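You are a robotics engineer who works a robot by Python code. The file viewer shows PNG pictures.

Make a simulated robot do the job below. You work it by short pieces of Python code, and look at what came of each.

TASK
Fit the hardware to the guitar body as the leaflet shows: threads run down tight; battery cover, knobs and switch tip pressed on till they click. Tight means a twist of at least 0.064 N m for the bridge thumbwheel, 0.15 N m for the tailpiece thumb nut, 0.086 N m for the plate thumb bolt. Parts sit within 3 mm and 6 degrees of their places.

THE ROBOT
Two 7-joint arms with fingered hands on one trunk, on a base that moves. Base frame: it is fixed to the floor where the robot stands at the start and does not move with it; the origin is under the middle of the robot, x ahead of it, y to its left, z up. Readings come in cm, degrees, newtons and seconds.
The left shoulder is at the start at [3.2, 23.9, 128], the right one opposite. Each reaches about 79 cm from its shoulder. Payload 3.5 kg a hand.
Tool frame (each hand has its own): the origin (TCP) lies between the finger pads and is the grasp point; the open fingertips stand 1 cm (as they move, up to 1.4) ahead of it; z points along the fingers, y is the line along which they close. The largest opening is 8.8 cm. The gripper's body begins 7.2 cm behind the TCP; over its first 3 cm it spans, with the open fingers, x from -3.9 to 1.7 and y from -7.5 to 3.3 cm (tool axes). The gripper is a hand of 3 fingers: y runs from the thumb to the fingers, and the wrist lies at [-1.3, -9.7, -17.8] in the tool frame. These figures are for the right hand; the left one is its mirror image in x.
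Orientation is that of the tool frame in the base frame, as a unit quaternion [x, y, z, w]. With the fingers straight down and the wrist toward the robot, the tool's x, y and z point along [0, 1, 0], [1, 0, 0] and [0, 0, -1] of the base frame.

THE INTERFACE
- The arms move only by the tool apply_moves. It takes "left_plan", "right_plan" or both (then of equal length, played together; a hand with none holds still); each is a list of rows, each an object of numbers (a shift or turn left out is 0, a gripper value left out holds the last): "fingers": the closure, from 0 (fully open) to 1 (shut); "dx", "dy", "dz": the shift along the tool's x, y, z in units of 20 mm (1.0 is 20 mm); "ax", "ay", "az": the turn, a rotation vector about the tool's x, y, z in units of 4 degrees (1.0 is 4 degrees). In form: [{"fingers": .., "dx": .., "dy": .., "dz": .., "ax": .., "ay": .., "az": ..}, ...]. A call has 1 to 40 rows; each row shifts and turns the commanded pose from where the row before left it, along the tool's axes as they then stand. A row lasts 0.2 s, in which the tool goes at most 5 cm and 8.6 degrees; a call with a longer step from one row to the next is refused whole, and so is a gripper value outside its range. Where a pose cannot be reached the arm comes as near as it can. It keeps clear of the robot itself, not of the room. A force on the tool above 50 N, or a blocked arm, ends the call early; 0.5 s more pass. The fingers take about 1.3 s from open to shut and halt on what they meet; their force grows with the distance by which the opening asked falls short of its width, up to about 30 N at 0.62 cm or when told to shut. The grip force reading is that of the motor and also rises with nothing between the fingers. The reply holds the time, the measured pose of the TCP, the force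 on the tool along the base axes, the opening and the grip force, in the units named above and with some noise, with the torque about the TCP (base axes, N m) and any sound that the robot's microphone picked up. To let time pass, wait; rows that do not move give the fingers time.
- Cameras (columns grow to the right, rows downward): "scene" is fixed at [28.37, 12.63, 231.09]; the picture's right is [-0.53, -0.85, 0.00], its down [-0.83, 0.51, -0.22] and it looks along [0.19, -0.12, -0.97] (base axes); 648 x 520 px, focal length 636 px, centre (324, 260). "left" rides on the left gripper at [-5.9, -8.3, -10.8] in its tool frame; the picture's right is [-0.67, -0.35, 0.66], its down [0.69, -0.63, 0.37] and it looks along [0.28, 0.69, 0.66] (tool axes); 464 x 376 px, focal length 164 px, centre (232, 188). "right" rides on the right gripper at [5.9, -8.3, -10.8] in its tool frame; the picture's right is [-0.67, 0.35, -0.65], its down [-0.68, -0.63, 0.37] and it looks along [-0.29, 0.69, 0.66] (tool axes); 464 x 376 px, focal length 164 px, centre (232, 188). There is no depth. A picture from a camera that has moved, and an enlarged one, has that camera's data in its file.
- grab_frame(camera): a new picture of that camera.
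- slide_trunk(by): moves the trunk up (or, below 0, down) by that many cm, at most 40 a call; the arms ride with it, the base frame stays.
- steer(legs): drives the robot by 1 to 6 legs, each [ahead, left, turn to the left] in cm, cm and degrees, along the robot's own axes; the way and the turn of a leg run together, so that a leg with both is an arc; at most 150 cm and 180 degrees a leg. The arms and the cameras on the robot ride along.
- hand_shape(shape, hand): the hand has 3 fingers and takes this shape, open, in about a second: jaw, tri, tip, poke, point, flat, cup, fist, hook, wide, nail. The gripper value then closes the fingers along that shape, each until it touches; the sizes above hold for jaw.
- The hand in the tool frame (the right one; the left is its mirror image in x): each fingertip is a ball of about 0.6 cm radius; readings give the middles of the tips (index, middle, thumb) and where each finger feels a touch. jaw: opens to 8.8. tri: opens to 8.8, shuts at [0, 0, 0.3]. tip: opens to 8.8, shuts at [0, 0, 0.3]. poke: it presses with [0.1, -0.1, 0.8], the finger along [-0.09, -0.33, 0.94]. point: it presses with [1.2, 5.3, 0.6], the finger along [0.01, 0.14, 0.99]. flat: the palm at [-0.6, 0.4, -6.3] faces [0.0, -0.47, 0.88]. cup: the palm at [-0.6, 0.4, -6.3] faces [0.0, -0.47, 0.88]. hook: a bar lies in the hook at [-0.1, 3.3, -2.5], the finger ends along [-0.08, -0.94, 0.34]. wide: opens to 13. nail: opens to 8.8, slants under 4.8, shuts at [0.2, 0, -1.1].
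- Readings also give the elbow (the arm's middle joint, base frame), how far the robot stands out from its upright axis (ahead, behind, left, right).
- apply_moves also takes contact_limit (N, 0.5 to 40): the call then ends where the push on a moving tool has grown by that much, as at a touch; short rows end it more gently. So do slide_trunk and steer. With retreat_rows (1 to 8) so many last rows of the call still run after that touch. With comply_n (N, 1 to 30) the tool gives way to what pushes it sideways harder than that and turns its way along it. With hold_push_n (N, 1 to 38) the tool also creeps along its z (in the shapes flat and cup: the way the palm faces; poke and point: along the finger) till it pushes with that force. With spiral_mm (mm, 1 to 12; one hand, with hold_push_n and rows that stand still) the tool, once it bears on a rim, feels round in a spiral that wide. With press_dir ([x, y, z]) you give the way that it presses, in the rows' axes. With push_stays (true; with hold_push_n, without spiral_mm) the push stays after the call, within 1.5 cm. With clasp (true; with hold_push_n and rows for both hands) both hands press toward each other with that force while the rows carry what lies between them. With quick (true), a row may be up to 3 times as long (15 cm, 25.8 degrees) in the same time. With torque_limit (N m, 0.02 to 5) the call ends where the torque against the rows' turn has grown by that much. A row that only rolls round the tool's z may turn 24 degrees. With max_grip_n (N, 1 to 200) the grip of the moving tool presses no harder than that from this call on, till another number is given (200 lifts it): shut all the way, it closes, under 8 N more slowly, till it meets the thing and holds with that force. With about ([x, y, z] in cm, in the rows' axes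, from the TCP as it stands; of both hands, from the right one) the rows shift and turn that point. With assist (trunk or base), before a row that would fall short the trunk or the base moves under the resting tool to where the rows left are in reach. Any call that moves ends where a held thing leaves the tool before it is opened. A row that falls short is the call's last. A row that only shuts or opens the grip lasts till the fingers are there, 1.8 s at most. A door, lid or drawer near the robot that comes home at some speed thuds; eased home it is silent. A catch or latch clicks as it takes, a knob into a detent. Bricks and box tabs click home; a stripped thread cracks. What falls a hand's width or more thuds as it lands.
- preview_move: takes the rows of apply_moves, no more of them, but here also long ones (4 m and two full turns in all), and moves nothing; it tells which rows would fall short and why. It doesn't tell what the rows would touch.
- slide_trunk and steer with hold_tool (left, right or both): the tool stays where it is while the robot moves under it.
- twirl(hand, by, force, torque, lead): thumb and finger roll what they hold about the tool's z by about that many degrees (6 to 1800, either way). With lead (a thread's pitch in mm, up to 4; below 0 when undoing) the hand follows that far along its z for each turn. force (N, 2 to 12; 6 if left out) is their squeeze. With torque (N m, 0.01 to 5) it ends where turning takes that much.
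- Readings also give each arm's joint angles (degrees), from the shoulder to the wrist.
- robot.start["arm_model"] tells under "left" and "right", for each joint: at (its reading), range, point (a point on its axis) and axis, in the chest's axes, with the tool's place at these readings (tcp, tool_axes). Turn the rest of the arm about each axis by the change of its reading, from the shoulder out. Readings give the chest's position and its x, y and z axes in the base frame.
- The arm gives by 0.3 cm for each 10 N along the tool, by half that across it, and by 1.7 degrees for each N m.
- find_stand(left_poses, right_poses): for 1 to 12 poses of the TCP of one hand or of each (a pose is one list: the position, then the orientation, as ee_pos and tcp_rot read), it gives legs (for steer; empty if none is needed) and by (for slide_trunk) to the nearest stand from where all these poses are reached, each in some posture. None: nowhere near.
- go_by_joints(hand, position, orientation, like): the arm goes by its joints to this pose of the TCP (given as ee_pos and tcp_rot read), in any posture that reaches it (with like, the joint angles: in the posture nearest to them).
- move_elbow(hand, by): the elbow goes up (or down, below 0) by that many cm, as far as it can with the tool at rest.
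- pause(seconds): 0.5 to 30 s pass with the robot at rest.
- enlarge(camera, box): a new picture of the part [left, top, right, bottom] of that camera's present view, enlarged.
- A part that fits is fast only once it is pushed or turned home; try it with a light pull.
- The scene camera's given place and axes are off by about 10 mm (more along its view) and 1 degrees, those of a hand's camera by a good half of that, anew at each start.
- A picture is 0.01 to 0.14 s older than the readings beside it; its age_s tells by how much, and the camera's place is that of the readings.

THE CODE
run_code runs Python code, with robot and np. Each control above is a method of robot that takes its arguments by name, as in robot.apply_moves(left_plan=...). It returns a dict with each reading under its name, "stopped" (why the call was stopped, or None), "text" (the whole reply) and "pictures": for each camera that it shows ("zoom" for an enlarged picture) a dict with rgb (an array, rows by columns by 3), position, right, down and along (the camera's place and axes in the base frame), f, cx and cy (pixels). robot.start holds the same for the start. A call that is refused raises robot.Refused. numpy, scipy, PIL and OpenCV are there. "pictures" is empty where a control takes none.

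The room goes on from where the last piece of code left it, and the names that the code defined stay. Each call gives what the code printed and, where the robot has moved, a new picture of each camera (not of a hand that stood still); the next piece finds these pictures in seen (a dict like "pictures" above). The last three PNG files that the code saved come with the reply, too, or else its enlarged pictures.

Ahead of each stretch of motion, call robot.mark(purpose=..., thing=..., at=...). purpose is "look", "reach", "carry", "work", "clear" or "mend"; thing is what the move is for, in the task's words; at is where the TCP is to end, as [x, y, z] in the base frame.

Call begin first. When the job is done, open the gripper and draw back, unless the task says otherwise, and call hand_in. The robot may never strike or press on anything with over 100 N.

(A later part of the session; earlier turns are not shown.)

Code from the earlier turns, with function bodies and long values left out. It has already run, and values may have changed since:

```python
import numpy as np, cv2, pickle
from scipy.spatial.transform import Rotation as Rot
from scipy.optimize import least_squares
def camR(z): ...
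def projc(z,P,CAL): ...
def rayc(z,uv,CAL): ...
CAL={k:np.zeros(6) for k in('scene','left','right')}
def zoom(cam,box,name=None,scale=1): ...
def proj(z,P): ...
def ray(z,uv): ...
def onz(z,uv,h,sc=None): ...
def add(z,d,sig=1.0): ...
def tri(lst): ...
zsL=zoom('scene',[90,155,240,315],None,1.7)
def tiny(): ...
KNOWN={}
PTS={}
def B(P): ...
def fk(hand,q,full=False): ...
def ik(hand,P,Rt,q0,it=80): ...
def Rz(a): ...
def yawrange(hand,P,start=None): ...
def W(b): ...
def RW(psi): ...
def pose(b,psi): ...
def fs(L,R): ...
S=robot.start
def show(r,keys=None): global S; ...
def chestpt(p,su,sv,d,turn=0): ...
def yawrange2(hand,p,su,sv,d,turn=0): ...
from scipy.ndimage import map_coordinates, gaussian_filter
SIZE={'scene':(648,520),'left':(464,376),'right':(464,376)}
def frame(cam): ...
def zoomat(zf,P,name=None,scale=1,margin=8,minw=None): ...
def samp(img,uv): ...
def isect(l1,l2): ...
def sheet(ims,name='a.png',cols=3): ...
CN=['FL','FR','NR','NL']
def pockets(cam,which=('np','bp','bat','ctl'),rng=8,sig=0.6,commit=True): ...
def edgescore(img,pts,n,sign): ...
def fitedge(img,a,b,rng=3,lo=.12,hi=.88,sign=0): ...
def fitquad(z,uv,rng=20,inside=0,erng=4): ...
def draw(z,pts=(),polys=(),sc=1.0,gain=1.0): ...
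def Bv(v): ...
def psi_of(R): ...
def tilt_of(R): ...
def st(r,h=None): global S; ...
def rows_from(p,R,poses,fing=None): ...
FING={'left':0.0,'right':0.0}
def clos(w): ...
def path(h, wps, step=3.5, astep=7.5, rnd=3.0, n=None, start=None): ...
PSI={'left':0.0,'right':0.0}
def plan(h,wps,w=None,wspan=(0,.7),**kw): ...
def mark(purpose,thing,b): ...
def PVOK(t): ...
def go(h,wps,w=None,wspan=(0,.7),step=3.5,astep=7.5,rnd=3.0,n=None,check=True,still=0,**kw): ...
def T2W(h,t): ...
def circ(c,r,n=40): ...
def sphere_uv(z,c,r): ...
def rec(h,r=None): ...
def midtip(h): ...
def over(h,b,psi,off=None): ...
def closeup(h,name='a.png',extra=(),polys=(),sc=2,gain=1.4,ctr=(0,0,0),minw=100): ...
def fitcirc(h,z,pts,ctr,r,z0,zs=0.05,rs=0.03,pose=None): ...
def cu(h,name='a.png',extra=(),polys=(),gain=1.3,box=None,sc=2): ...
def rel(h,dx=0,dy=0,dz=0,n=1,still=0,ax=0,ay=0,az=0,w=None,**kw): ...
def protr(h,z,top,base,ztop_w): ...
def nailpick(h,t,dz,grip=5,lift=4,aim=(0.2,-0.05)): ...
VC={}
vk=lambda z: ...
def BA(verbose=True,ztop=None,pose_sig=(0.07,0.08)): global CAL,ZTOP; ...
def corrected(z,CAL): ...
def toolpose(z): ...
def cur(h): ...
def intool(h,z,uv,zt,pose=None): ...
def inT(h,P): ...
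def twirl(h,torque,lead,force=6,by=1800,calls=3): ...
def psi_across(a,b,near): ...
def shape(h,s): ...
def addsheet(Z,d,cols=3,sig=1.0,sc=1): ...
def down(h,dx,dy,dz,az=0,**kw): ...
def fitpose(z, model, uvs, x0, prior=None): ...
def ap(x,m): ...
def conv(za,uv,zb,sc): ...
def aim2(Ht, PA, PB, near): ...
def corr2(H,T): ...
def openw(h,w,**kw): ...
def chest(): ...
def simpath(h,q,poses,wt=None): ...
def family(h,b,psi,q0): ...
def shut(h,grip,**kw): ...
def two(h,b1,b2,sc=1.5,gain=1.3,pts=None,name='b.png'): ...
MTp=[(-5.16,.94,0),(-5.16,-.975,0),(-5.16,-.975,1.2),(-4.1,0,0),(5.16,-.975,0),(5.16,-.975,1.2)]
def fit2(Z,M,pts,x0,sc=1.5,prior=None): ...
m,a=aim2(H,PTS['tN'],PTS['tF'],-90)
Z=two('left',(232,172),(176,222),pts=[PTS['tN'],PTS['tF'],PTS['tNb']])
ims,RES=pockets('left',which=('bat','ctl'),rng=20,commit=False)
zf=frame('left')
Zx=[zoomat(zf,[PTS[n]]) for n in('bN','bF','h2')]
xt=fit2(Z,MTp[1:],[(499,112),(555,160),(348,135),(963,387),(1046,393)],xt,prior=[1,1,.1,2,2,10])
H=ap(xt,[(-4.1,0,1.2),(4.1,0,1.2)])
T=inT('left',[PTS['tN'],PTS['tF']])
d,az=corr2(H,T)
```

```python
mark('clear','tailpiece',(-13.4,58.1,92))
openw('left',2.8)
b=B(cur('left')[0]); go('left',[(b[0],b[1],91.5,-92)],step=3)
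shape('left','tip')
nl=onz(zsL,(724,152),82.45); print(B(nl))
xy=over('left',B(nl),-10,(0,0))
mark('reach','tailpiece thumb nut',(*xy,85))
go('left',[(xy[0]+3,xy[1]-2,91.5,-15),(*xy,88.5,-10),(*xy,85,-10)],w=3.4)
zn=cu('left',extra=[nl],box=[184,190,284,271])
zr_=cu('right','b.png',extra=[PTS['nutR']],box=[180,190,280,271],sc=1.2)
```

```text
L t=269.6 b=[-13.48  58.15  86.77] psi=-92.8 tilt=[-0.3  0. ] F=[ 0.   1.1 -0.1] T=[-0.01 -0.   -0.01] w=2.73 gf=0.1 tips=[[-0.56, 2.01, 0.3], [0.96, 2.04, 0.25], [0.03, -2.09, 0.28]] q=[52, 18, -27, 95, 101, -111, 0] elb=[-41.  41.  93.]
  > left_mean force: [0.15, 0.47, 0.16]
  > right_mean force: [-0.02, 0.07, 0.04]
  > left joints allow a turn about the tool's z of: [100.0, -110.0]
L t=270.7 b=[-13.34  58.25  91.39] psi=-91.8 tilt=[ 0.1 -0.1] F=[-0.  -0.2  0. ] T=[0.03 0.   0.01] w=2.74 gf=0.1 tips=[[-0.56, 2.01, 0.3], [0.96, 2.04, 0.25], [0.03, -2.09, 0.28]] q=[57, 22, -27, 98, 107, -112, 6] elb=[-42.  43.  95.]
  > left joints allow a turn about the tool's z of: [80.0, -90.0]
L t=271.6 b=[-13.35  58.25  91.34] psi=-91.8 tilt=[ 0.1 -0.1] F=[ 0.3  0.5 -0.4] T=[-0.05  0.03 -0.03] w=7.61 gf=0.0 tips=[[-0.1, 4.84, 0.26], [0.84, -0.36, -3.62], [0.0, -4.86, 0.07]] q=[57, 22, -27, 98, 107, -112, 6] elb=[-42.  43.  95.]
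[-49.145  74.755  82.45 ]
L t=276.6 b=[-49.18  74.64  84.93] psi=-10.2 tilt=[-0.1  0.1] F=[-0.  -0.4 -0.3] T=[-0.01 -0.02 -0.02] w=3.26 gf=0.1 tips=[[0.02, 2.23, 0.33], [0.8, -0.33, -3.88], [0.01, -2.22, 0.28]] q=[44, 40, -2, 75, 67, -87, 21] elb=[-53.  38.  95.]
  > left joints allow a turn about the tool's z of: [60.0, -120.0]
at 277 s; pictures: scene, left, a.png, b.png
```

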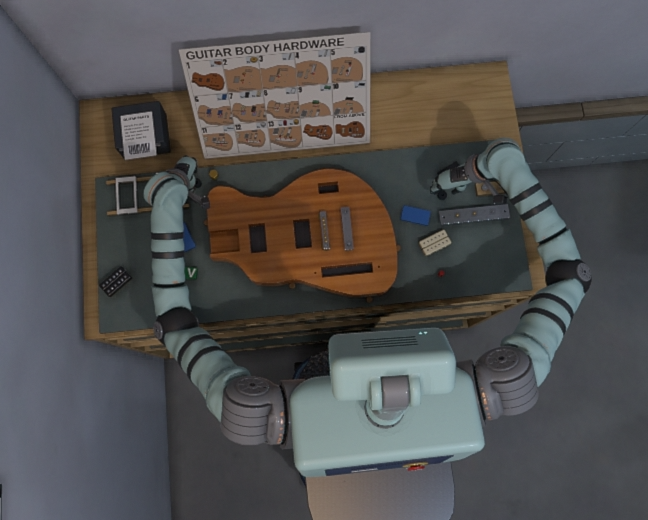

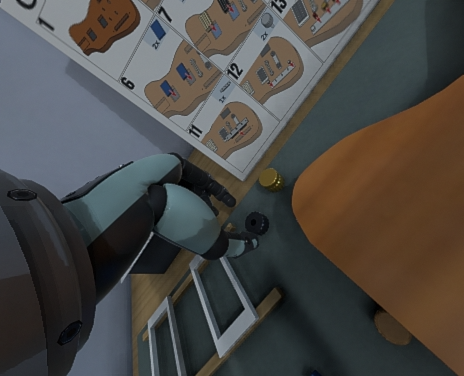

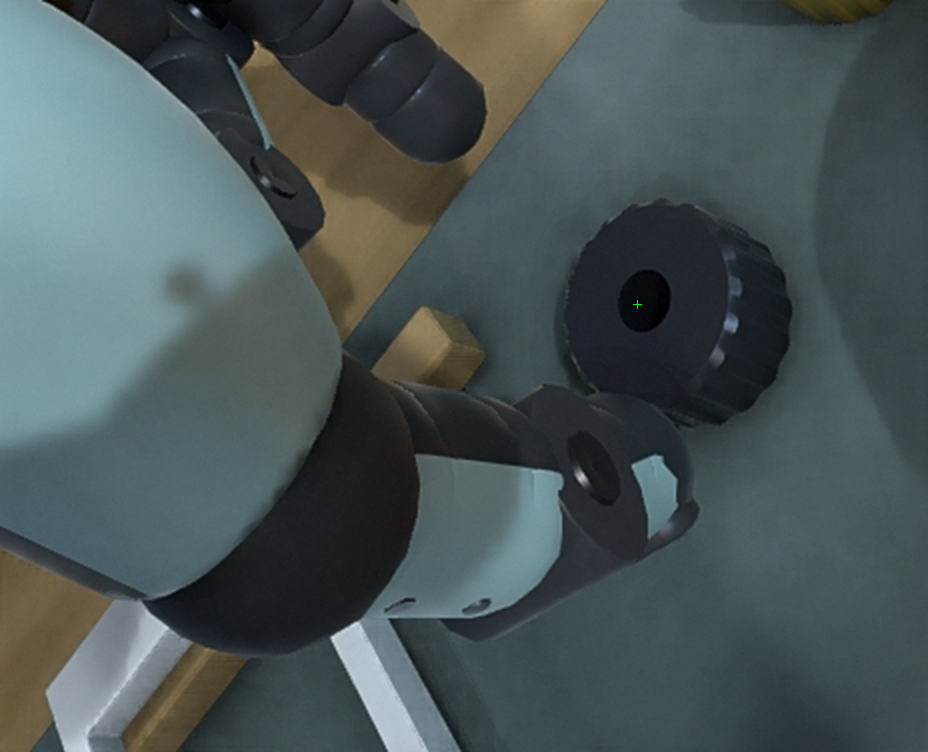

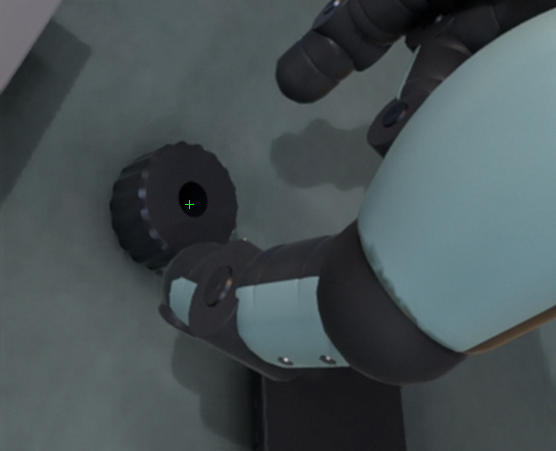

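```python
add(zn,dict(nutL=(644,301)),0.8); add(zr_,dict(nutR=(193,199)),1.0)
Zl=[zoom('left',[235,150,312,212.4]),zoom('left',[170,250,290,376])]
sheet([draw(q,sc=1.3) for q in Zl],'c.png',2)
KNOWN['nutL']=KNOWN['nutR']=(np.array([0,0,82.5]),np.array([1e3,1e3,0.08]))
sd=BA(False); t=inT('right',PTS['nutR']); print(t,B(PTS['nutR']),B(PTS['nutL']))
mark('reach','tailpiece thumb nut',(11,65.35,82.45))
down('right',t[0]-0.0,t[1]+0.05,t[2]+0.05)
shut('right',8)
mark('carry','tailpiece thumb nut',(11,65.35,85))
rel('right',dz=-2.4,n=3)
z=cu('right',gain=1.8)
```

```text
[-0.007 -0.074  2.533] [10.992 65.325 82.49 ] [-49.092  74.72   82.492]
R t=277.8 b=[10.8  65.25 82.39] psi=85.3 tilt=[-0.2 -0.1] F=[0.5 0.1 0.2] T=[-0.04  0.04  0.02] w=3.36 gf=0.0 tips=[[-0.06, 2.42, 0.36], [-0.76, -0.3, -3.94], [0.01, -2.47, 0.29]] q=[49, 51, -31, 78, 121, -92, -35] elb=[30. 38. 99.]
  > right_touch: [[0.16, 2.57, 1.03], -, -]
  > right joints allow a turn about the tool's z of: [150.0, -200.0]
R t=280.9 b=[10.82 65.24 82.41] psi=85.3 tilt=[-0.2 -0.1] F=[ 1.1 -0.8  2. ] T=[-0.02  0.02  0.04] w=1.61 gf=3.4 tips=[[0.03, 1.32, 0.35], [-0.73, -0.35, -4.48], [0.01, -1.78, 0.23]] q=[49, 51, -31, 78, 121, -92, -35] elb=[30. 38. 99.]
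  > left_mean force: [-0.02, 0.27, -0.08]
  > right_mean force: [-0.58, 0.01, 1.5]
  > right_touch: [[-0.01, 1.1, 0.56], -, [-0.08, -1.28, 0.2]]
  > right joints allow a turn about the tool's z of: [150.0, -200.0]
R t=281.9 b=[10.99 65.19 84.67] psi=85.2 tilt=[-0.1  0. ] F=[ 0.5  0.3 -0.8] T=[-0.    0.01  0.01] w=1.61 gf=3.8 tips=[[0.03, 1.32, 0.35], [-0.73, -0.35, -4.48], [0.04, -1.7, 0.15]] q=[50, 53, -31, 80, 123, -93, -33] elb=[ 31.  38. 100.]
  > right_touch: [[-0.18, 0.94, 0.48], -, [-0.07, -1.24, 0.24]]
  > right joints allow a turn about the tool's z of: [140.0, -80.0]
at 282 s; pictures: scene, right, c.png, a.png
```

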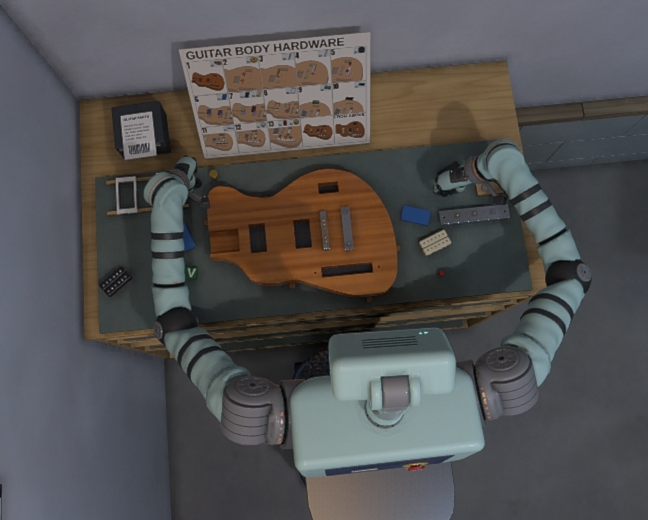

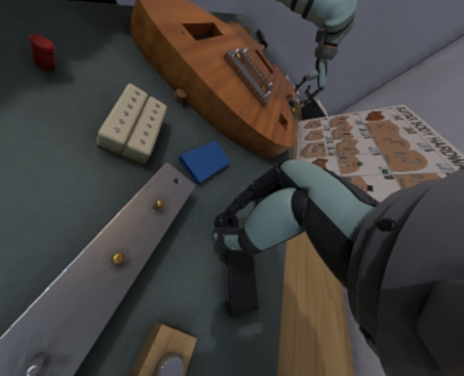

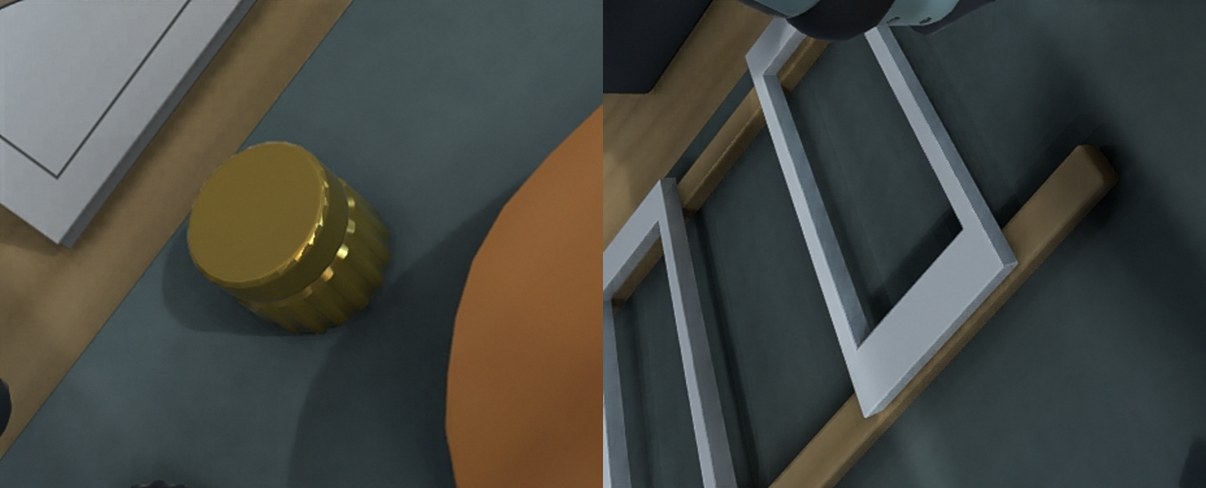

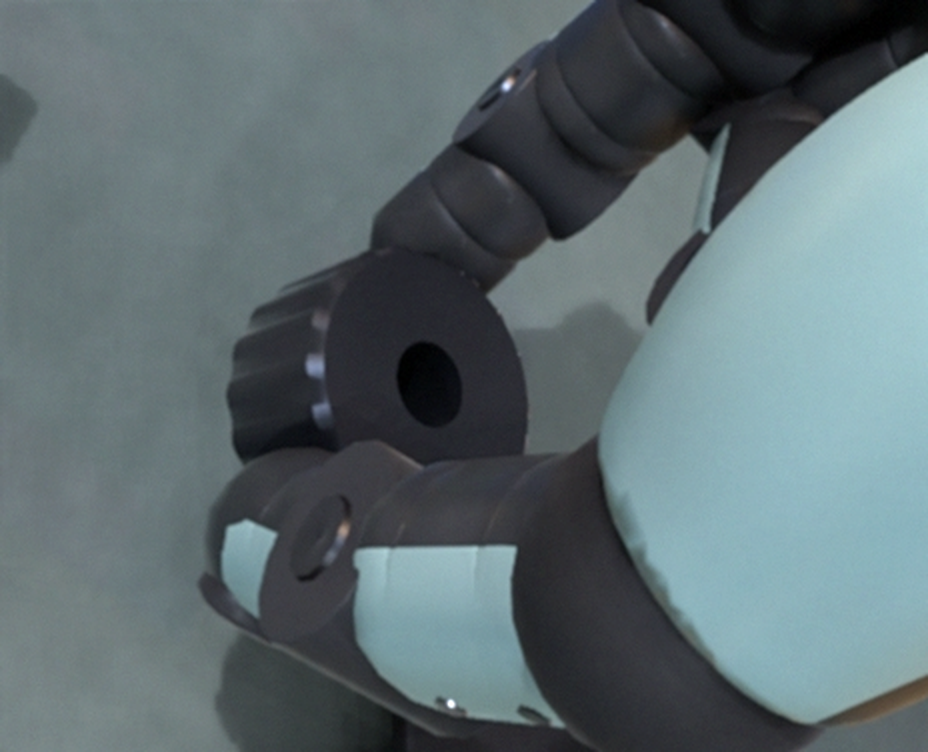

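```python
MAT=81.36
addsheet(Zl,[('knobF',(258,213)),('r2FL',(745,57)),('r2NL',(862,414)),('r2NR',(1007,263)),('r1FR',(661,179))],cols=2,sc=1.3)
x=fitcirc('right',z,[(329,360),(331,312),(347,280),(382,253),(490,303),(516,350),(527,410),(524,450),(340,420)],(430,384),1.1,-0.1,zs=0.07)
hb=x[:3]+1.15*np.array([x[3],x[4],1]); print(hb)
PSN=50
xy=over('right',B(PTS['tN']),PSN,hb); zz0=PTS['tN'][2]+hb[2]+0.9
mark('carry','tailpiece thumb nut',(*xy,zz0))
go('right',[(9,64.5,92.5,82),(xy[0]+2,xy[1]+1,92.5,PSN+2),(*xy,zz0,PSN)],rnd=2.5)
z=cu('right',gain=1.5,extra=[PTS['tN']],box=[180,190,270,263])
```

```text
centre [-0.107 -0.244 -0.094] axis tilt(x,y) deg [ 2.907 -3.259] r 1.0819249365968395 res 1.4317823644741212
[-0.049 -0.31   1.056]
R t=285.2 b=[-14.05  54.38  89.93] psi=50.0 tilt=[-0. -0.] F=[ 0.1 -0.3 -0.2] T=[-0.02  0.   -0.01] w=1.87 gf=3.5 tips=[[0.1, 1.2, 0.31], [-0.76, -0.21, -4.63], [0.12, -1.68, 0.2]] q=[65, 38, -54, 120, 76, -90, 63] elb=[ 22.  44. 101.]
  > right_touch: [[-0.11, 0.84, 0.32], -, [-0.12, -1.13, 0.23]]
  > right joints allow a turn about the tool's z of: [70.0, -130.0]
at 285 s; pictures: scene, right, a.png
```

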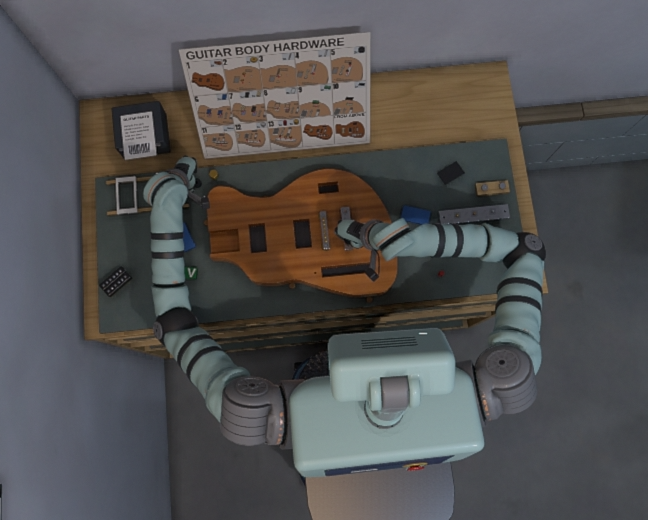

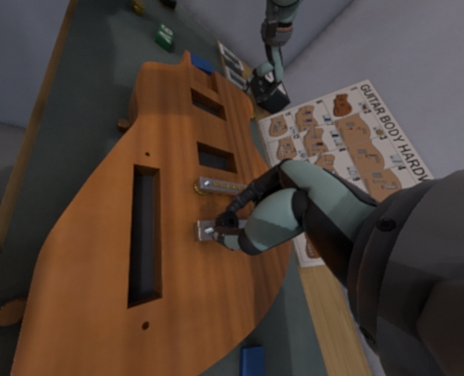

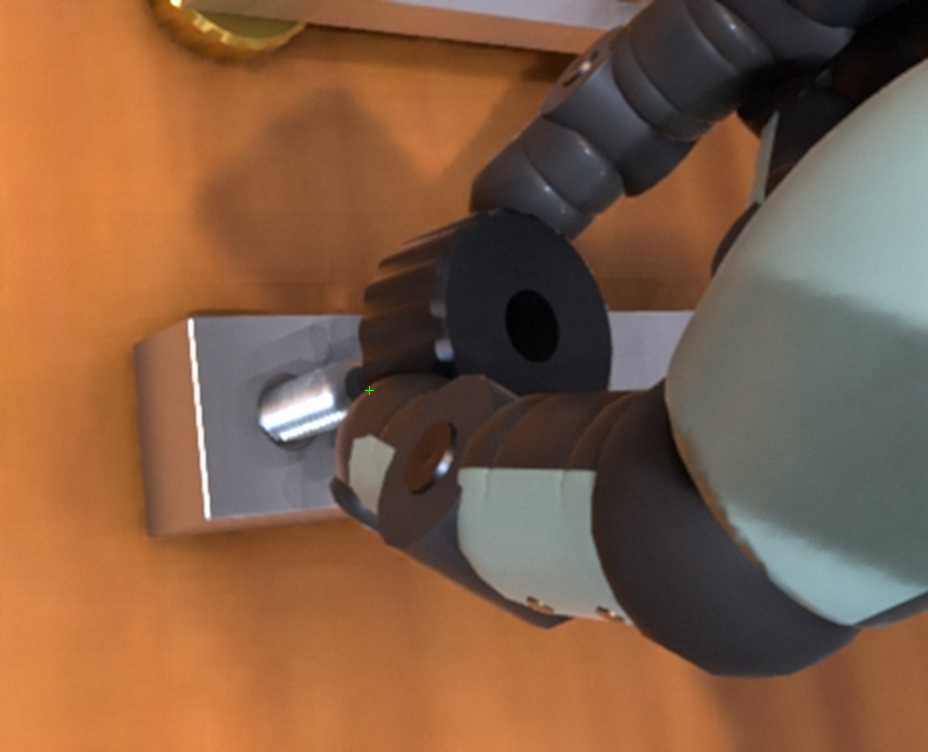

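```python
def hole_fit(z,P,r=0.26):
    # dark round hole on the top face: slide the projected circle
    img=gaussian_filter(z['rgb'].astype(float),(1.2,1.2,0)); c=proj(z,P)[0]; E=proj(z,circ(P,r,36)); N=E-c; N/=np.linalg.norm(N,axis=1)[:,None]
    best=None
    for g,o in((np.arange(-18,18.1,1.),np.zeros(2)),(np.arange(-1,1.01,.2),None)):
        o=best if o is None else o; D=np.stack(np.meshgrid(g,g),-1)+o
        v=edgescore(img,D[:,:,None,:]+E,N*1.5,1).mean(-1); best=D[np.unravel_index(v.argmax(),v.shape)]
    return c+best,v.max()
def locate(h,which=('np','bp','bat','ctl'),holes=('h1','h2'),extra=(),commit=True):
    zf=frame(h); ob=list(extra); w,hh=SIZE[h]
    for k in which:
        P=np.array([PTS[k+c] for c in CN]); uv=proj(zf,P); q=(P-corrected(zf,CAL)[0])@corrected(zf,CAL)[1]
        if (q[:,2]<1).any() or ((uv[:,0]>0)&(uv[:,0]<w)&(uv[:,1]>0)&(uv[:,1]<hh)).sum()<3: continue
        z=zoomat(zf,P); out,scs=fitquad(z,proj(z,P),14,-1,3)
        for i,o in enumerate(out):
            if o is not None and min(scs[i],scs[i-1])>6 and 0<o[0]<w and 0<o[1]<hh: ob.append((k+CN[i],z,o))
    for k in holes:
        uv=proj(zf,PTS[k])[0]
        if 8<uv[0]<w-8 and 8<uv[1]<hh-8:
            z=zoomat(zf,[PTS[k]]); o,s=hole_fit(z,PTS[k])
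            if s>5.5: ob.append((k,z,o))
    key=vk(zf)
    def f(x):
        VC[key]=x; return np.r_[np.concatenate([proj(z,PTS[n])[0]-o for n,z,o in ob]),x/np.repeat([.08,.08],3)]
    if not ob: print('no features'); return
    s=least_squares(f,np.zeros(6),loss='soft_l1',f_scale=1.5); r=f(s.x)[:-6].reshape(-1,2); e=np.linalg.norm(r,axis=1)
    print('locate',h,len(ob),'corr',s.x,'res',{n:round(float(x),1) for (n,_,_),x in zip(ob,e)})
    if commit:
        for (n,z,o),x in zip(ob,e):
            if x<3: zz=dict(z); zz['scale']=1; add(zz,{n:o},1.0)
locate('right')
x=fitcirc('right',z,[(446,300),(452,255),(475,220),(505,210),(560,233),(592,275),(608,320),(610,370),(452,360)],(532,325),1.085,-0.1,zs=0.07,rs=0.015)
hb=x[:3]+1.1*np.array([x[3],x[4],1]); t=inT('right',PTS['tN']); d=t-hb; print(hb,t,d,intool('right',z,(285,410),cur('right')[0][2]-86.67)); tiny()
```

```text
locate right 14 corr [ 0.092  0.031  0.052 -0.002 -0.016  0.012] res {'npFL': 0.0, 'npFR': 0.3, 'npNR': 0.2, 'npNL': 0.6, 'bpFL': 0.5, 'bpFR': 0.7, 'bpNR': 0.6, 'bpNL': 0.2, 'ctlFL': 0.5, 'ctlFR': 0.1, 'ctlNR': 0.2, 'ctlNL': 0.5, 'h1': 0.4, 'h2': 0.3}
centre [-0.164 -0.175 -0.106] axis tilt(x,y) deg [ 4.494 -2.631] r 1.0861837350651424 res 1.6750223751066904
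[-0.078 -0.225  0.994] [ 0.07  -0.514  2.064] [ 0.148 -0.289  1.07 ] [ 0.163 -0.538  3.27 ]
at 285 s; pictures: t.png
```

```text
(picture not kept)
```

```python
def pushdown(h,N=3,first=8,more=4,maxcalls=6,thr=None,**kw):
    thr=N*.6 if thr is None else thr
    r=robot.apply_moves(**{h+'_plan':[{'dx':0}]*first},hold_push_n=N,**kw)
    for k in range(maxcalls):
        if r['stopped'] or (r[h+'_contact_force'][2]>thr and r[h+'_mean force'][2]>thr*.4): break
        r=robot.apply_moves(**{h+'_plan':[{'dx':0}]*more},hold_push_n=N,**kw)
    return st(r,h)
mark('carry','tailpiece thumb nut',(-13.8,54.1,88))
robot.apply_moves(right_plan=[dict(dx=float(d[0])/2,dy=float(d[1])/2,dz=float(d[2]-0.25)/4),dict(dz=float(d[2]-0.25)/4)])
pushdown('right',3,first=12)
z=cu('right',gain=1.5,box=[180,190,270,263])
```

```text
R t=290.1 b=[-14.03  53.97  88.13] psi=50.0 tilt=[-0.1 -0.1] F=[-2.6 -0.4  3.3] T=[-0.01  0.    0.  ] w=1.74 gf=8.1 tips=[[-0.05, 1.14, 0.33], [-0.7, -0.19, -4.91], [0.1, -1.59, 0.2]] q=[63, 38, -55, 120, 72, -88, 62] elb=[ 22.  44. 100.]
  > left_mean force: [0.21, -0.11, 0.06]
  > right_mean force: [-0.51, 2.98, 2.13]
  > right_touch: [[-0.15, 0.92, 0.26], -, [0.01, -1.18, 0.17]]
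  > right joints allow a turn about the tool's z of: [70.0, -140.0]
at 290 s; pictures: scene, right, a.png
```

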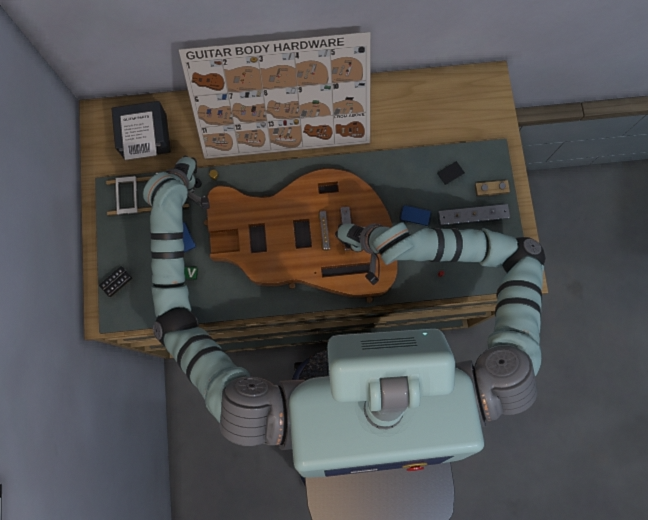

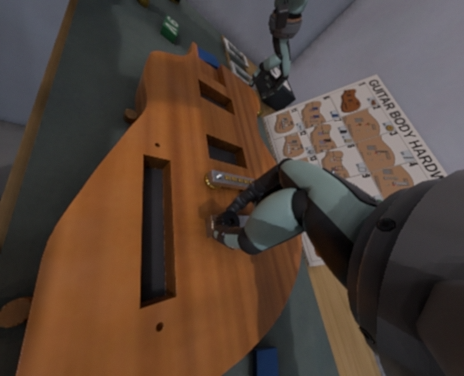

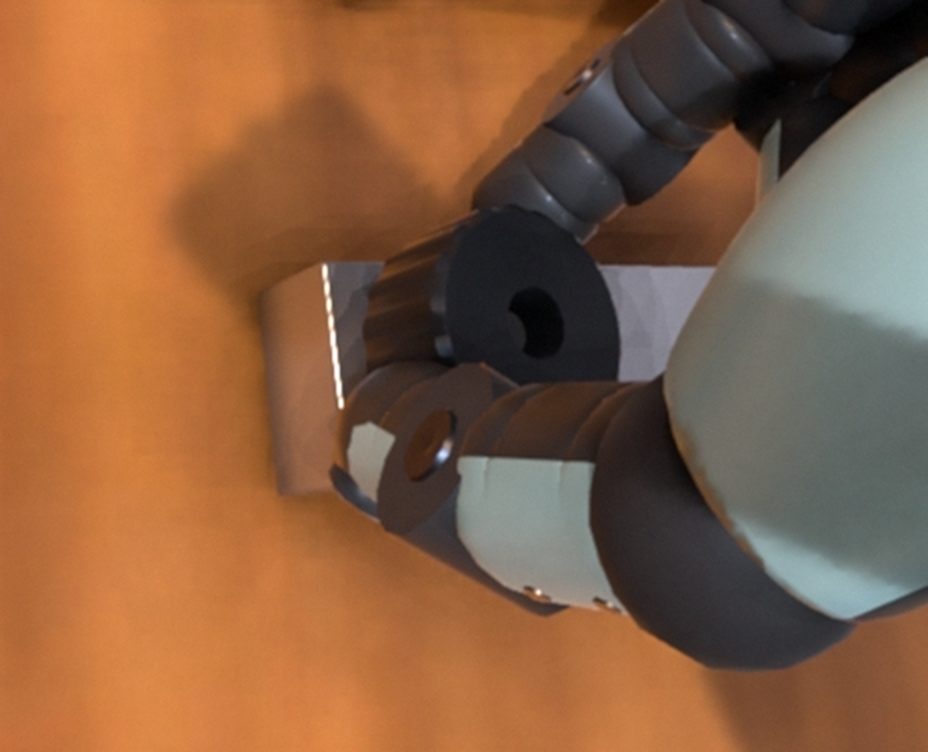

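```python
mark('work','tailpiece thumb nut',(-13.9,54.0,87.8))
twirl('right',0.19,1.0,force=7,calls=2)
z=cu('right',gain=1.5,box=[180,190,270,263])
```

```text
R t=349.4 b=[-13.85  54.07  87.54] psi=50.0 tilt=[-0.1 -0. ] F=[-0.6  0.2  0. ] T=[ 0.01  0.02 -0.02] w=2.44 gf=0.1 tips=[[-0.03, 1.74, 0.38], [-0.62, -0.13, -4.15], [0.1, -2.03, 0.25]] q=[62, 37, -55, 120, 72, -88, 62] elb=[22. 44. 99.]
  > fingers rolled: 1241.0
  > strokes: 30
R t=377.4 b=[-14.59  55.52  87.69] psi=119.8 tilt=[ 0.  -0.1] F=[-2.7  0.8 -1.4] T=[-0.01 -0.   -0.01] w=0.32 gf=8.6 tips=[[0.1, 0.56, 0.24], [-0.67, -0.35, -4.22], [-0.14, 0.03, 0.05]] q=[71, 32, -54, 89, 125, -92, -27] elb=[ 18.  46. 102.]
  > left_mean force: [0.02, -0.25, 0.0]
  > right_mean force: [3.18, 2.15, -0.04]
  > fingers rolled: 107.0
  > strokes: 3
  > stopped: the grip shut on nothing
  STOP the grip shut on nothing
at 377 s; pictures: scene, right, a.png
```

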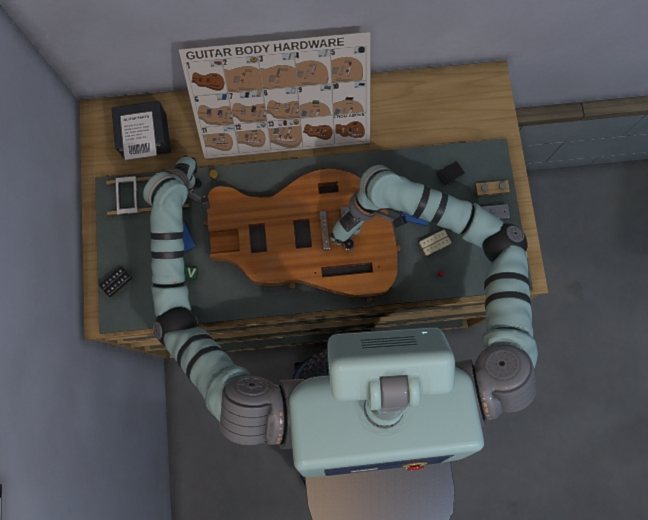

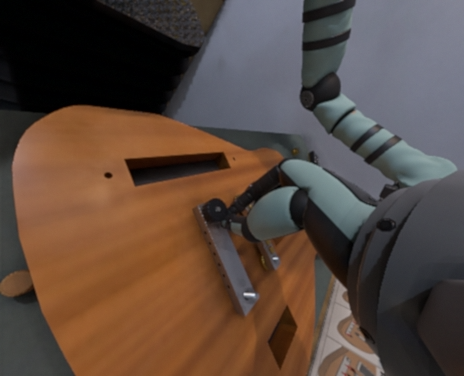

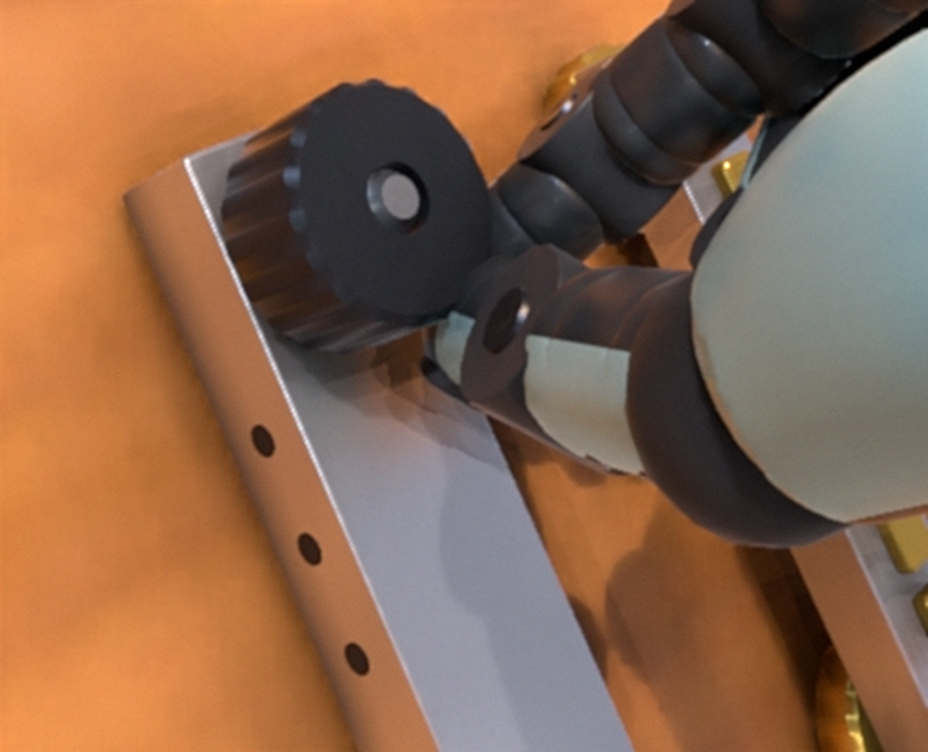

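```python
PSI['right']=119.8; FING['right']=1.0
mark('mend','tailpiece thumb nut',(-13.7,54.1,87.7))
b=B(cur('right')[0])
go('right',[(b[0]-.15,b[1]+.25,88.6,119),(-13.8,54.3,90.3,105)],step=1.5,rnd=.5)
shape('right','tri')
xy=over('right',B(PTS['tN']),100,(-0.15,-0.05))
go('right',[(*xy,89.6,100)],w=3.6,n=5,wspan=(0,.8))
locate('right'); print(inT('right',PTS['tN']))
z=cu('right',gain=1.5,box=[180,180,280,261],extra=[PTS['tN']])
```

```text
R t=378.5 b=[-14.58  55.35  88.87] psi=116.9 tilt=[ 0.3 -0.2] F=[ 0.2 -0.2  1. ] T=[-0.02  0.   -0.03] w=0.09 gf=8.0 tips=[[0.13, 0.45, 0.3], [-0.73, -0.34, -4.53], [0.05, -0.17, 0.05]] q=[72, 33, -54, 91, 124, -90, -24] elb=[ 19.  47. 103.]
  > right joints allow a turn about the tool's z of: [140.0, -70.0]
  > stopped in row 3 (right hand): the held thing left the tool; the commanded pose is now the measured one
  STOP stopped in row 3 (right hand): the held thing left the tool; the commanded pose is now the measured one
R t=379.4 b=[-14.53  55.33  88.88] psi=116.9 tilt=[ 0.3 -0.1] F=[-0.4  0.2  0.4] T=[-0.01 -0.03  0.01] w=8.15 gf=0.1 tips=[[0.58, 4.39, 0.4], [-0.79, 4.63, 0.38], [0.01, -4.83, 0.14]] q=[72, 33, -54, 91, 124, -90, -24] elb=[ 19.  47. 103.]
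R t=381.7 b=[-13.71  53.99  89.49] psi=99.9 tilt=[-0.3  0. ] F=[ 0.2 -0.5  0.6] T=[-0.01 -0.03  0.  ] w=3.55 gf=0.0 tips=[[0.69, 2.23, 0.33], [-0.68, 2.16, 0.31], [-0.02, -2.4, 0.21]] q=[69, 39, -54, 104, 112, -80, -6] elb=[ 22.  46. 103.]
  > right joints allow a turn about the tool's z of: [120.0, -80.0]
locate right 10 corr [ 0.029 -0.01  -0.054  0.032  0.007 -0.031] res {'batFL': 0.2, 'batFR': 0.2, 'batNR': 0.2, 'batNL': 0.0, 'ctlFL': 0.9, 'ctlFR': 0.5, 'ctlNR': 0.5, 'ctlNL': 0.7, 'h1': 0.8, 'h2': 0.5}
[-0.107 -0.048  1.672]
at 382 s; pictures: scene, right, a.png
```

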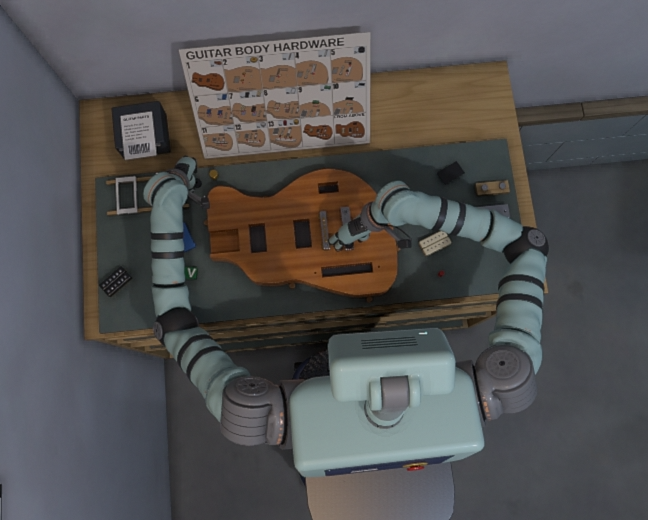

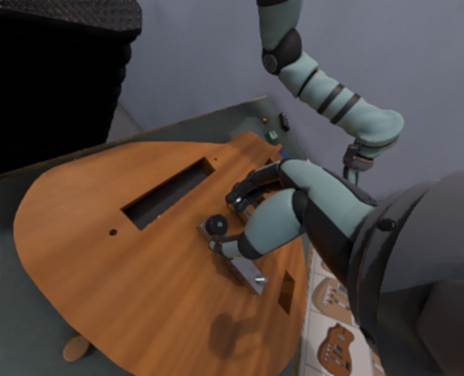

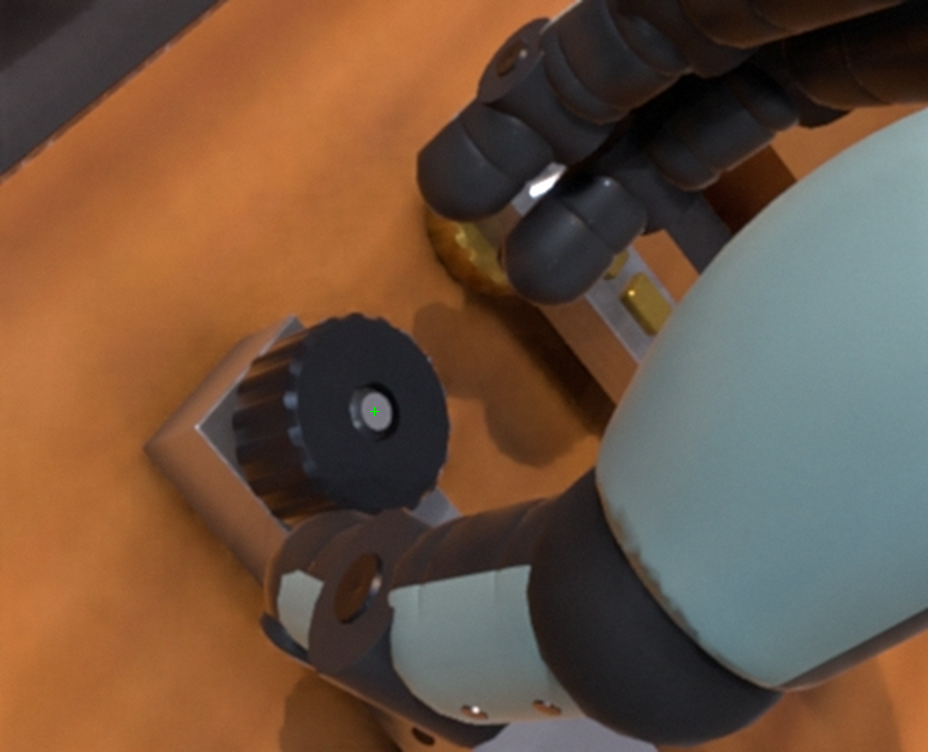

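```python
_go=go
def go(*a,ok=False,**k):
    r=_go(*a,**k)
    if r['stopped'] and not ok: raise RuntimeError('stopped: '+r['stopped'])
    return r
down('right',-0.1,0,1.75)
shut('right',20)
z0=cu('right','b.png',gain=1.8,box=[180,180,280,261],sc=1.3)
mark('work','tailpiece thumb nut',(-13.7,54.1,87.7))
r=st(robot.apply_moves(right_plan=[{'az':0.5}]*20,torque_limit=0.19),'right'); PSI['right']=psi_of(cur('right')[1])
r=st(robot.pause(seconds=0.5),'right')
z=cu('right',gain=1.8,box=[180,180,280,261],sc=1.3)
```

```text
R t=382.6 b=[-13.59  54.1   87.84] psi=100.1 tilt=[-0.4 -0.1] F=[ 0.2  0.3 -0.6] T=[0.01 0.   0.  ] w=3.55 gf=0.2 tips=[[0.67, 2.45, 0.41], [-0.73, 2.36, 0.32], [-0.02, -2.4, 0.21]] q=[67, 38, -54, 103, 110, -79, -8] elb=[ 22.  45. 102.]
  > right joints allow a turn about the tool's z of: [120.0, -90.0]
R t=384.6 b=[-13.6  54.1  87.8] psi=100.1 tilt=[-0.5 -0.1] F=[-1.  -0.1 -0.1] T=[-0.01  0.05 -0.05] w=1.41 gf=15.4 tips=[[0.73, 1.24, 0.38], [-0.73, 1.13, 0.28], [-0.02, -1.51, 0.13]] q=[67, 38, -54, 103, 110, -79, -8] elb=[ 22.  45. 102.]
  > left_mean force: [-0.06, -0.04, 0.21]
  > right_mean force: [0.13, 0.32, -0.03]
  > right_touch: [[0.64, 0.87, 0.39], [-0.51, 0.9, 0.28], [0.06, -1.12, 0.17]]
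  > right joints allow a turn about the tool's z of: [120.0, -90.0]
R t=391.7 b=[-13.75  53.99  87.77] psi=60.3 tilt=[-0.3 -0.2] F=[-2.  -6.7  0.5] T=[-0.03 -0.    0.06] w=1.16 gf=20.2 tips=[[0.82, 0.88, 0.25], [-1.04, 1.23, 0.27], [0.06, -1.4, 0.09]] q=[65, 41, -58, 118, 77, -78, 47] elb=[ 24.  44. 101.]
  > right_touch: [[0.6, 0.62, 0.28], [-0.86, 0.99, 0.29], [0.01, -1.05, 0.18]]
  > right joints allow a turn about the tool's z of: [80.0, -130.0]
R t=392.2 b=[-13.76  53.99  87.77] psi=60.2 tilt=[-0.3 -0.2] F=[-0.7 -5.2  1.3] T=[-0.    0.01  0.08] w=1.15 gf=19.8 tips=[[0.82, 0.88, 0.25], [-1.04, 1.23, 0.27], [0.06, -1.4, 0.09]] q=[65, 41, -58, 118, 77, -78, 47] elb=[ 24.  44. 101.]
  > left_mean force: [0.24, 0.18, -0.08]
  > right_mean force: [-5.1, 3.92, 0.66]
  > right_touch: [[0.61, 0.72, 0.26], [-0.77, 0.97, 0.33], [-0.02, -0.99, 0.15]]
at 392 s; pictures: scene, right, b.png, a.png
```

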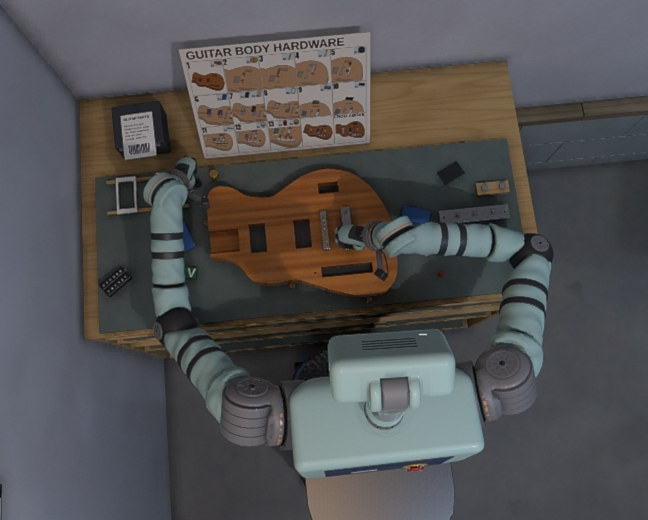

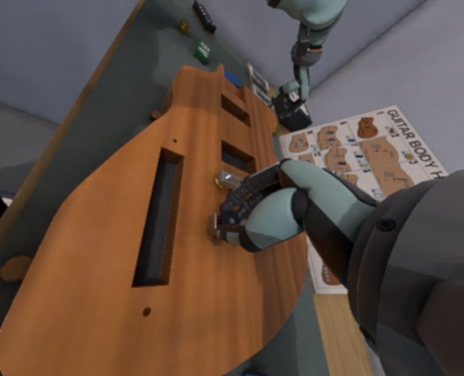

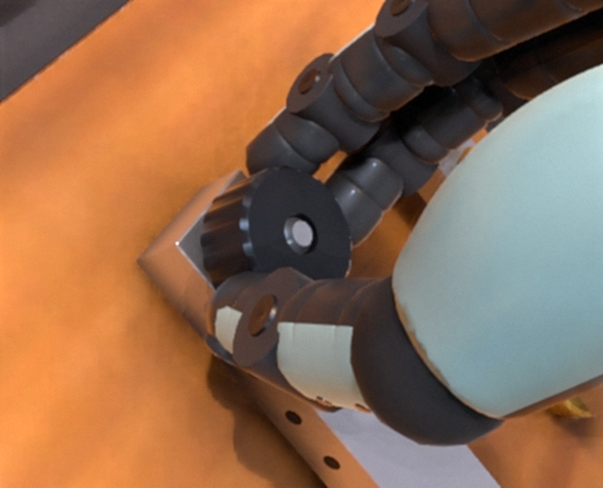

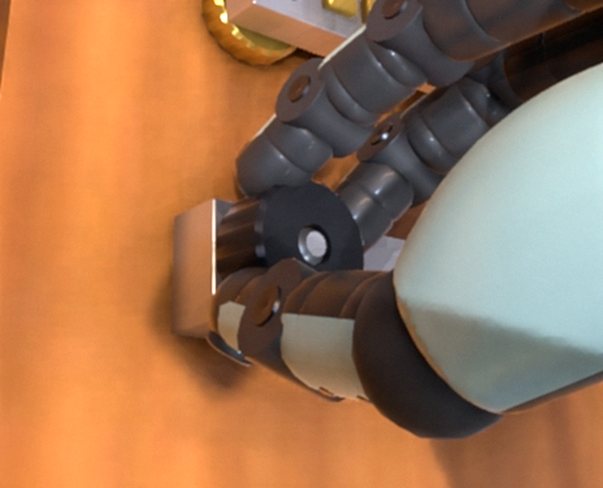

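```python
def meanT(h,n=5):
    global S
    T=[];F=[]
    for i in range(n):
        r=robot.pause(seconds=0.5); T.append(r[h+'_wrist_torque']); F.append(r[h+'_mean force'])
    S=r; R=Rot.from_quat(r[h+'_tcp_rot']).as_matrix(); print('Tz',np.array(T)[:,2],'mean',np.mean(T,0),'F tool',R.T@np.mean(F,0),'gf',r[h+'_finger_force'],r[h+'_fingertips'])
meanT('right',5)
locate('right'); print(inT('right',PTS['tN']))
z=cu('right',gain=2.2)
```

```text
Tz [0.03 0.05 0.   0.06 0.08] mean [-0.008  0.014  0.044] F tool [ 6.163 -0.988 -0.431] gf 20.0 [[0.74, 0.84, 0.24], [-0.61, 1.43, 0.31], [-0.12, -1.39, 0.25]]
locate right 14 corr [ 0.024 -0.    -0.083  0.016 -0.003  0.046] res {'npFL': 0.3, 'npFR': 0.1, 'npNR': 0.4, 'npNL': 0.9, 'bpFL': 0.3, 'bpFR': 1.0, 'bpNR': 0.1, 'bpNL': 0.3, 'ctlFL': 0.3, 'ctlFR': 0.1, 'ctlNR': 0.3, 'ctlNL': 0.4, 'h1': 0.3, 'h2': 0.2}
[-0.302 -0.069 -0.104]
at 395 s; pictures: scene, a.png
```

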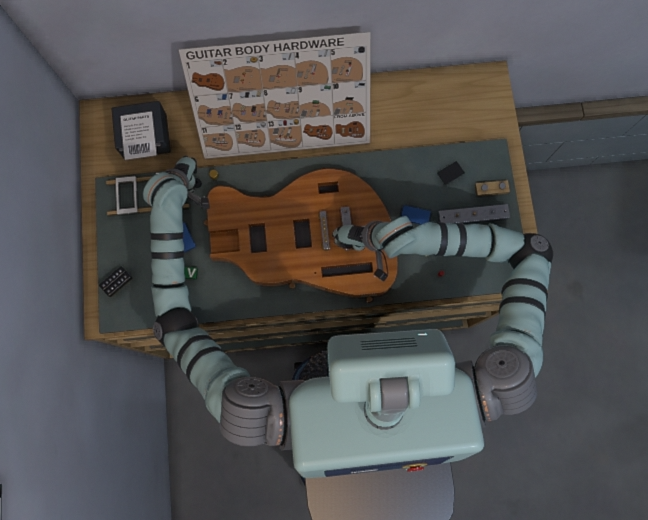

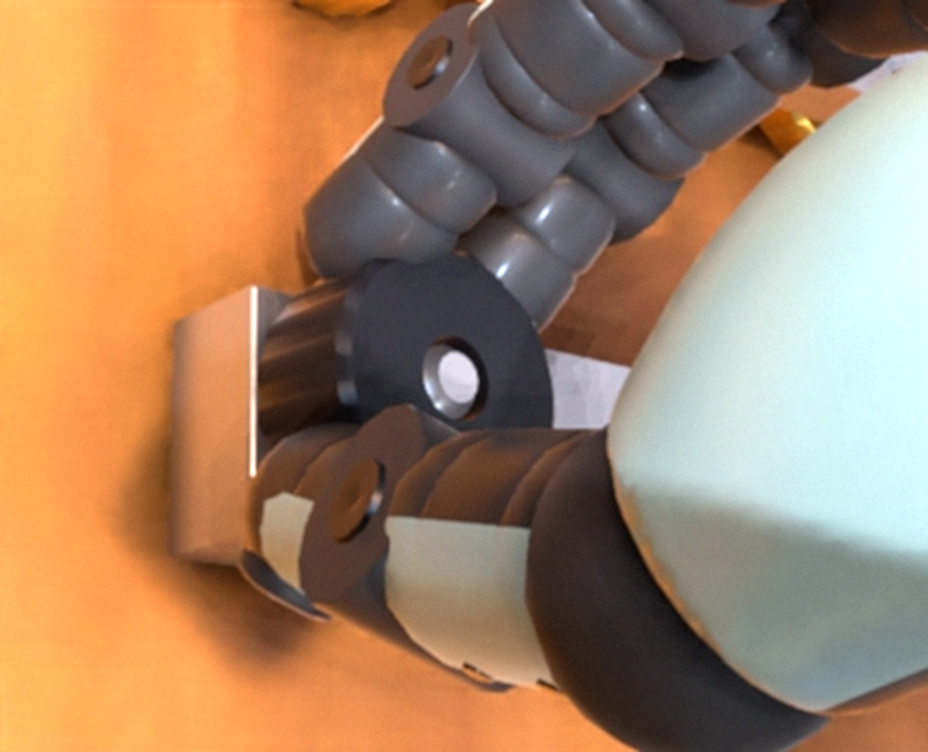

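```python
def regrip(h,P,psi,w,zt=None,aim=(0.1,-0.03)):
    # open, turn back and centre the tool over the axis through P
    rows=[{'fingers':float(clos(w))}]; FING[h]=clos(w); r=robot.apply_moves(**{h+'_plan':rows}); st(r,h)
    b=B(cur(h)[0]); xy=over(h,B(P),psi,aim); PSI[h]=psi_of(cur(h)[1])
    go(h,[(*xy,b[2] if zt is None else zt,psi)]); locate(h); t=inT(h,P); print('axis in tool',t); return t
t=regrip('right',PTS['tN'],100,2.9,87.75)
zo0=cu('right','b.png',gain=2.2,sc=1.5)
if abs(t[0]-0.1)>0.07 or abs(t[1]+0.03)>0.12: rel('right',dx=t[0]-0.1,dy=t[1]+0.03)
shut('right',16)
r=st(robot.apply_moves(right_plan=[{'az':1.25}]*6,torque_limit=0.19),'right'); PSI['right']=psi_of(cur('right')[1])
z=cu('right',gain=2.2,sc=1.5)
```

```text
R t=396.7 b=[-13.88  53.91  87.65] psi=60.2 tilt=[-0.1 -0.2] F=[-0.8 -0.9  0.1] T=[-0.03 -0.01 -0.01] w=2.92 gf=0.0 tips=[[0.75, 2.06, 0.3], [-0.63, 2.11, 0.35], [0.07, -2.1, 0.18]] q=[65, 41, -58, 118, 77, -78, 48] elb=[ 24.  44. 101.]
  > left_mean force: [-0.18, -0.14, 0.0]
  > right_mean force: [-0.35, 0.32, 0.56]
  > right joints allow a turn about the tool's z of: [80.0, -130.0]
R t=398.6 b=[-13.63  54.54  87.92] psi=99.8 tilt=[-0.3  0.1] F=[ 0.6 -0.1  0. ] T=[-0.01 -0.02  0.02] w=3.03 gf=0.1 tips=[[0.73, 2.08, 0.3], [-0.63, 2.11, 0.35], [-0.04, -2.25, 0.23]] q=[68, 39, -56, 103, 111, -77, -9] elb=[ 22.  45. 102.]
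  > right joints allow a turn about the tool's z of: [120.0, -90.0]
locate right 10 corr [-0.077 -0.156 -0.03  -0.324 -0.003  0.354] res {'batFL': 0.5, 'batFR': 0.8, 'batNR': 0.3, 'batNL': 0.4, 'ctlFL': 0.7, 'ctlFR': 0.8, 'ctlNR': 0.9, 'ctlNL': 0.9, 'h1': 0.7, 'h2': 0.4}
axis in tool [0.305 0.143 0.04 ]
R t=399.0 b=[-13.55  54.04  87.93] psi=99.9 tilt=[-0.3  0.1] F=[ 0.3 -0.9 -0.2] T=[0.03 0.03 0.01] w=3.03 gf=0.0 tips=[[0.73, 2.08, 0.3], [-0.63, 2.11, 0.35], [-0.04, -2.25, 0.23]] q=[68, 39, -56, 103, 110, -77, -8] elb=[ 22.  45. 102.]
  > right joints allow a turn about the tool's z of: [120.0, -90.0]
R t=400.6 b=[-13.56  54.06  87.9 ] psi=99.9 tilt=[-0.3  0.1] F=[0.5 0.2 0.1] T=[0.02 0.03 0.06] w=1.61 gf=10.8 tips=[[0.72, 1.27, 0.28], [-0.67, 1.31, 0.3], [-0.03, -1.38, 0.22]] q=[68, 39, -56, 103, 110, -77, -8] elb=[ 22.  45. 102.]
  > left_mean force: [-0.05, -0.08, -0.31]
  > right_mean force: [0.3, 0.37, 0.1]
  > right_touch: [[0.47, 1.05, 0.32], [-0.42, 1.02, 0.29], [-0.05, -1.0, 0.29]]
  > right joints allow a turn about the tool's z of: [120.0, -90.0]
R t=402.2 b=[-13.76  54.09  87.9 ] psi=70.3 tilt=[-0.1  0.2] F=[-1.1  0.4 -0.1] T=[0.01 0.05 0.2 ] w=1.44 gf=15.8 tips=[[0.68, 1.11, 0.17], [-0.67, 1.31, 0.3], [-0.56, -1.45, 0.2]] q=[67, 42, -59, 115, 84, -72, 33] elb=[ 24.  45. 103.]
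  > right_touch: [[0.5, 0.9, 0.3], [-0.59, 1.0, 0.3], [-0.3, -1.11, 0.16]]
  > right joints allow a turn about the tool's z of: [90.0, -120.0]
at 402 s; pictures: scene, right, b.png, a.png
```

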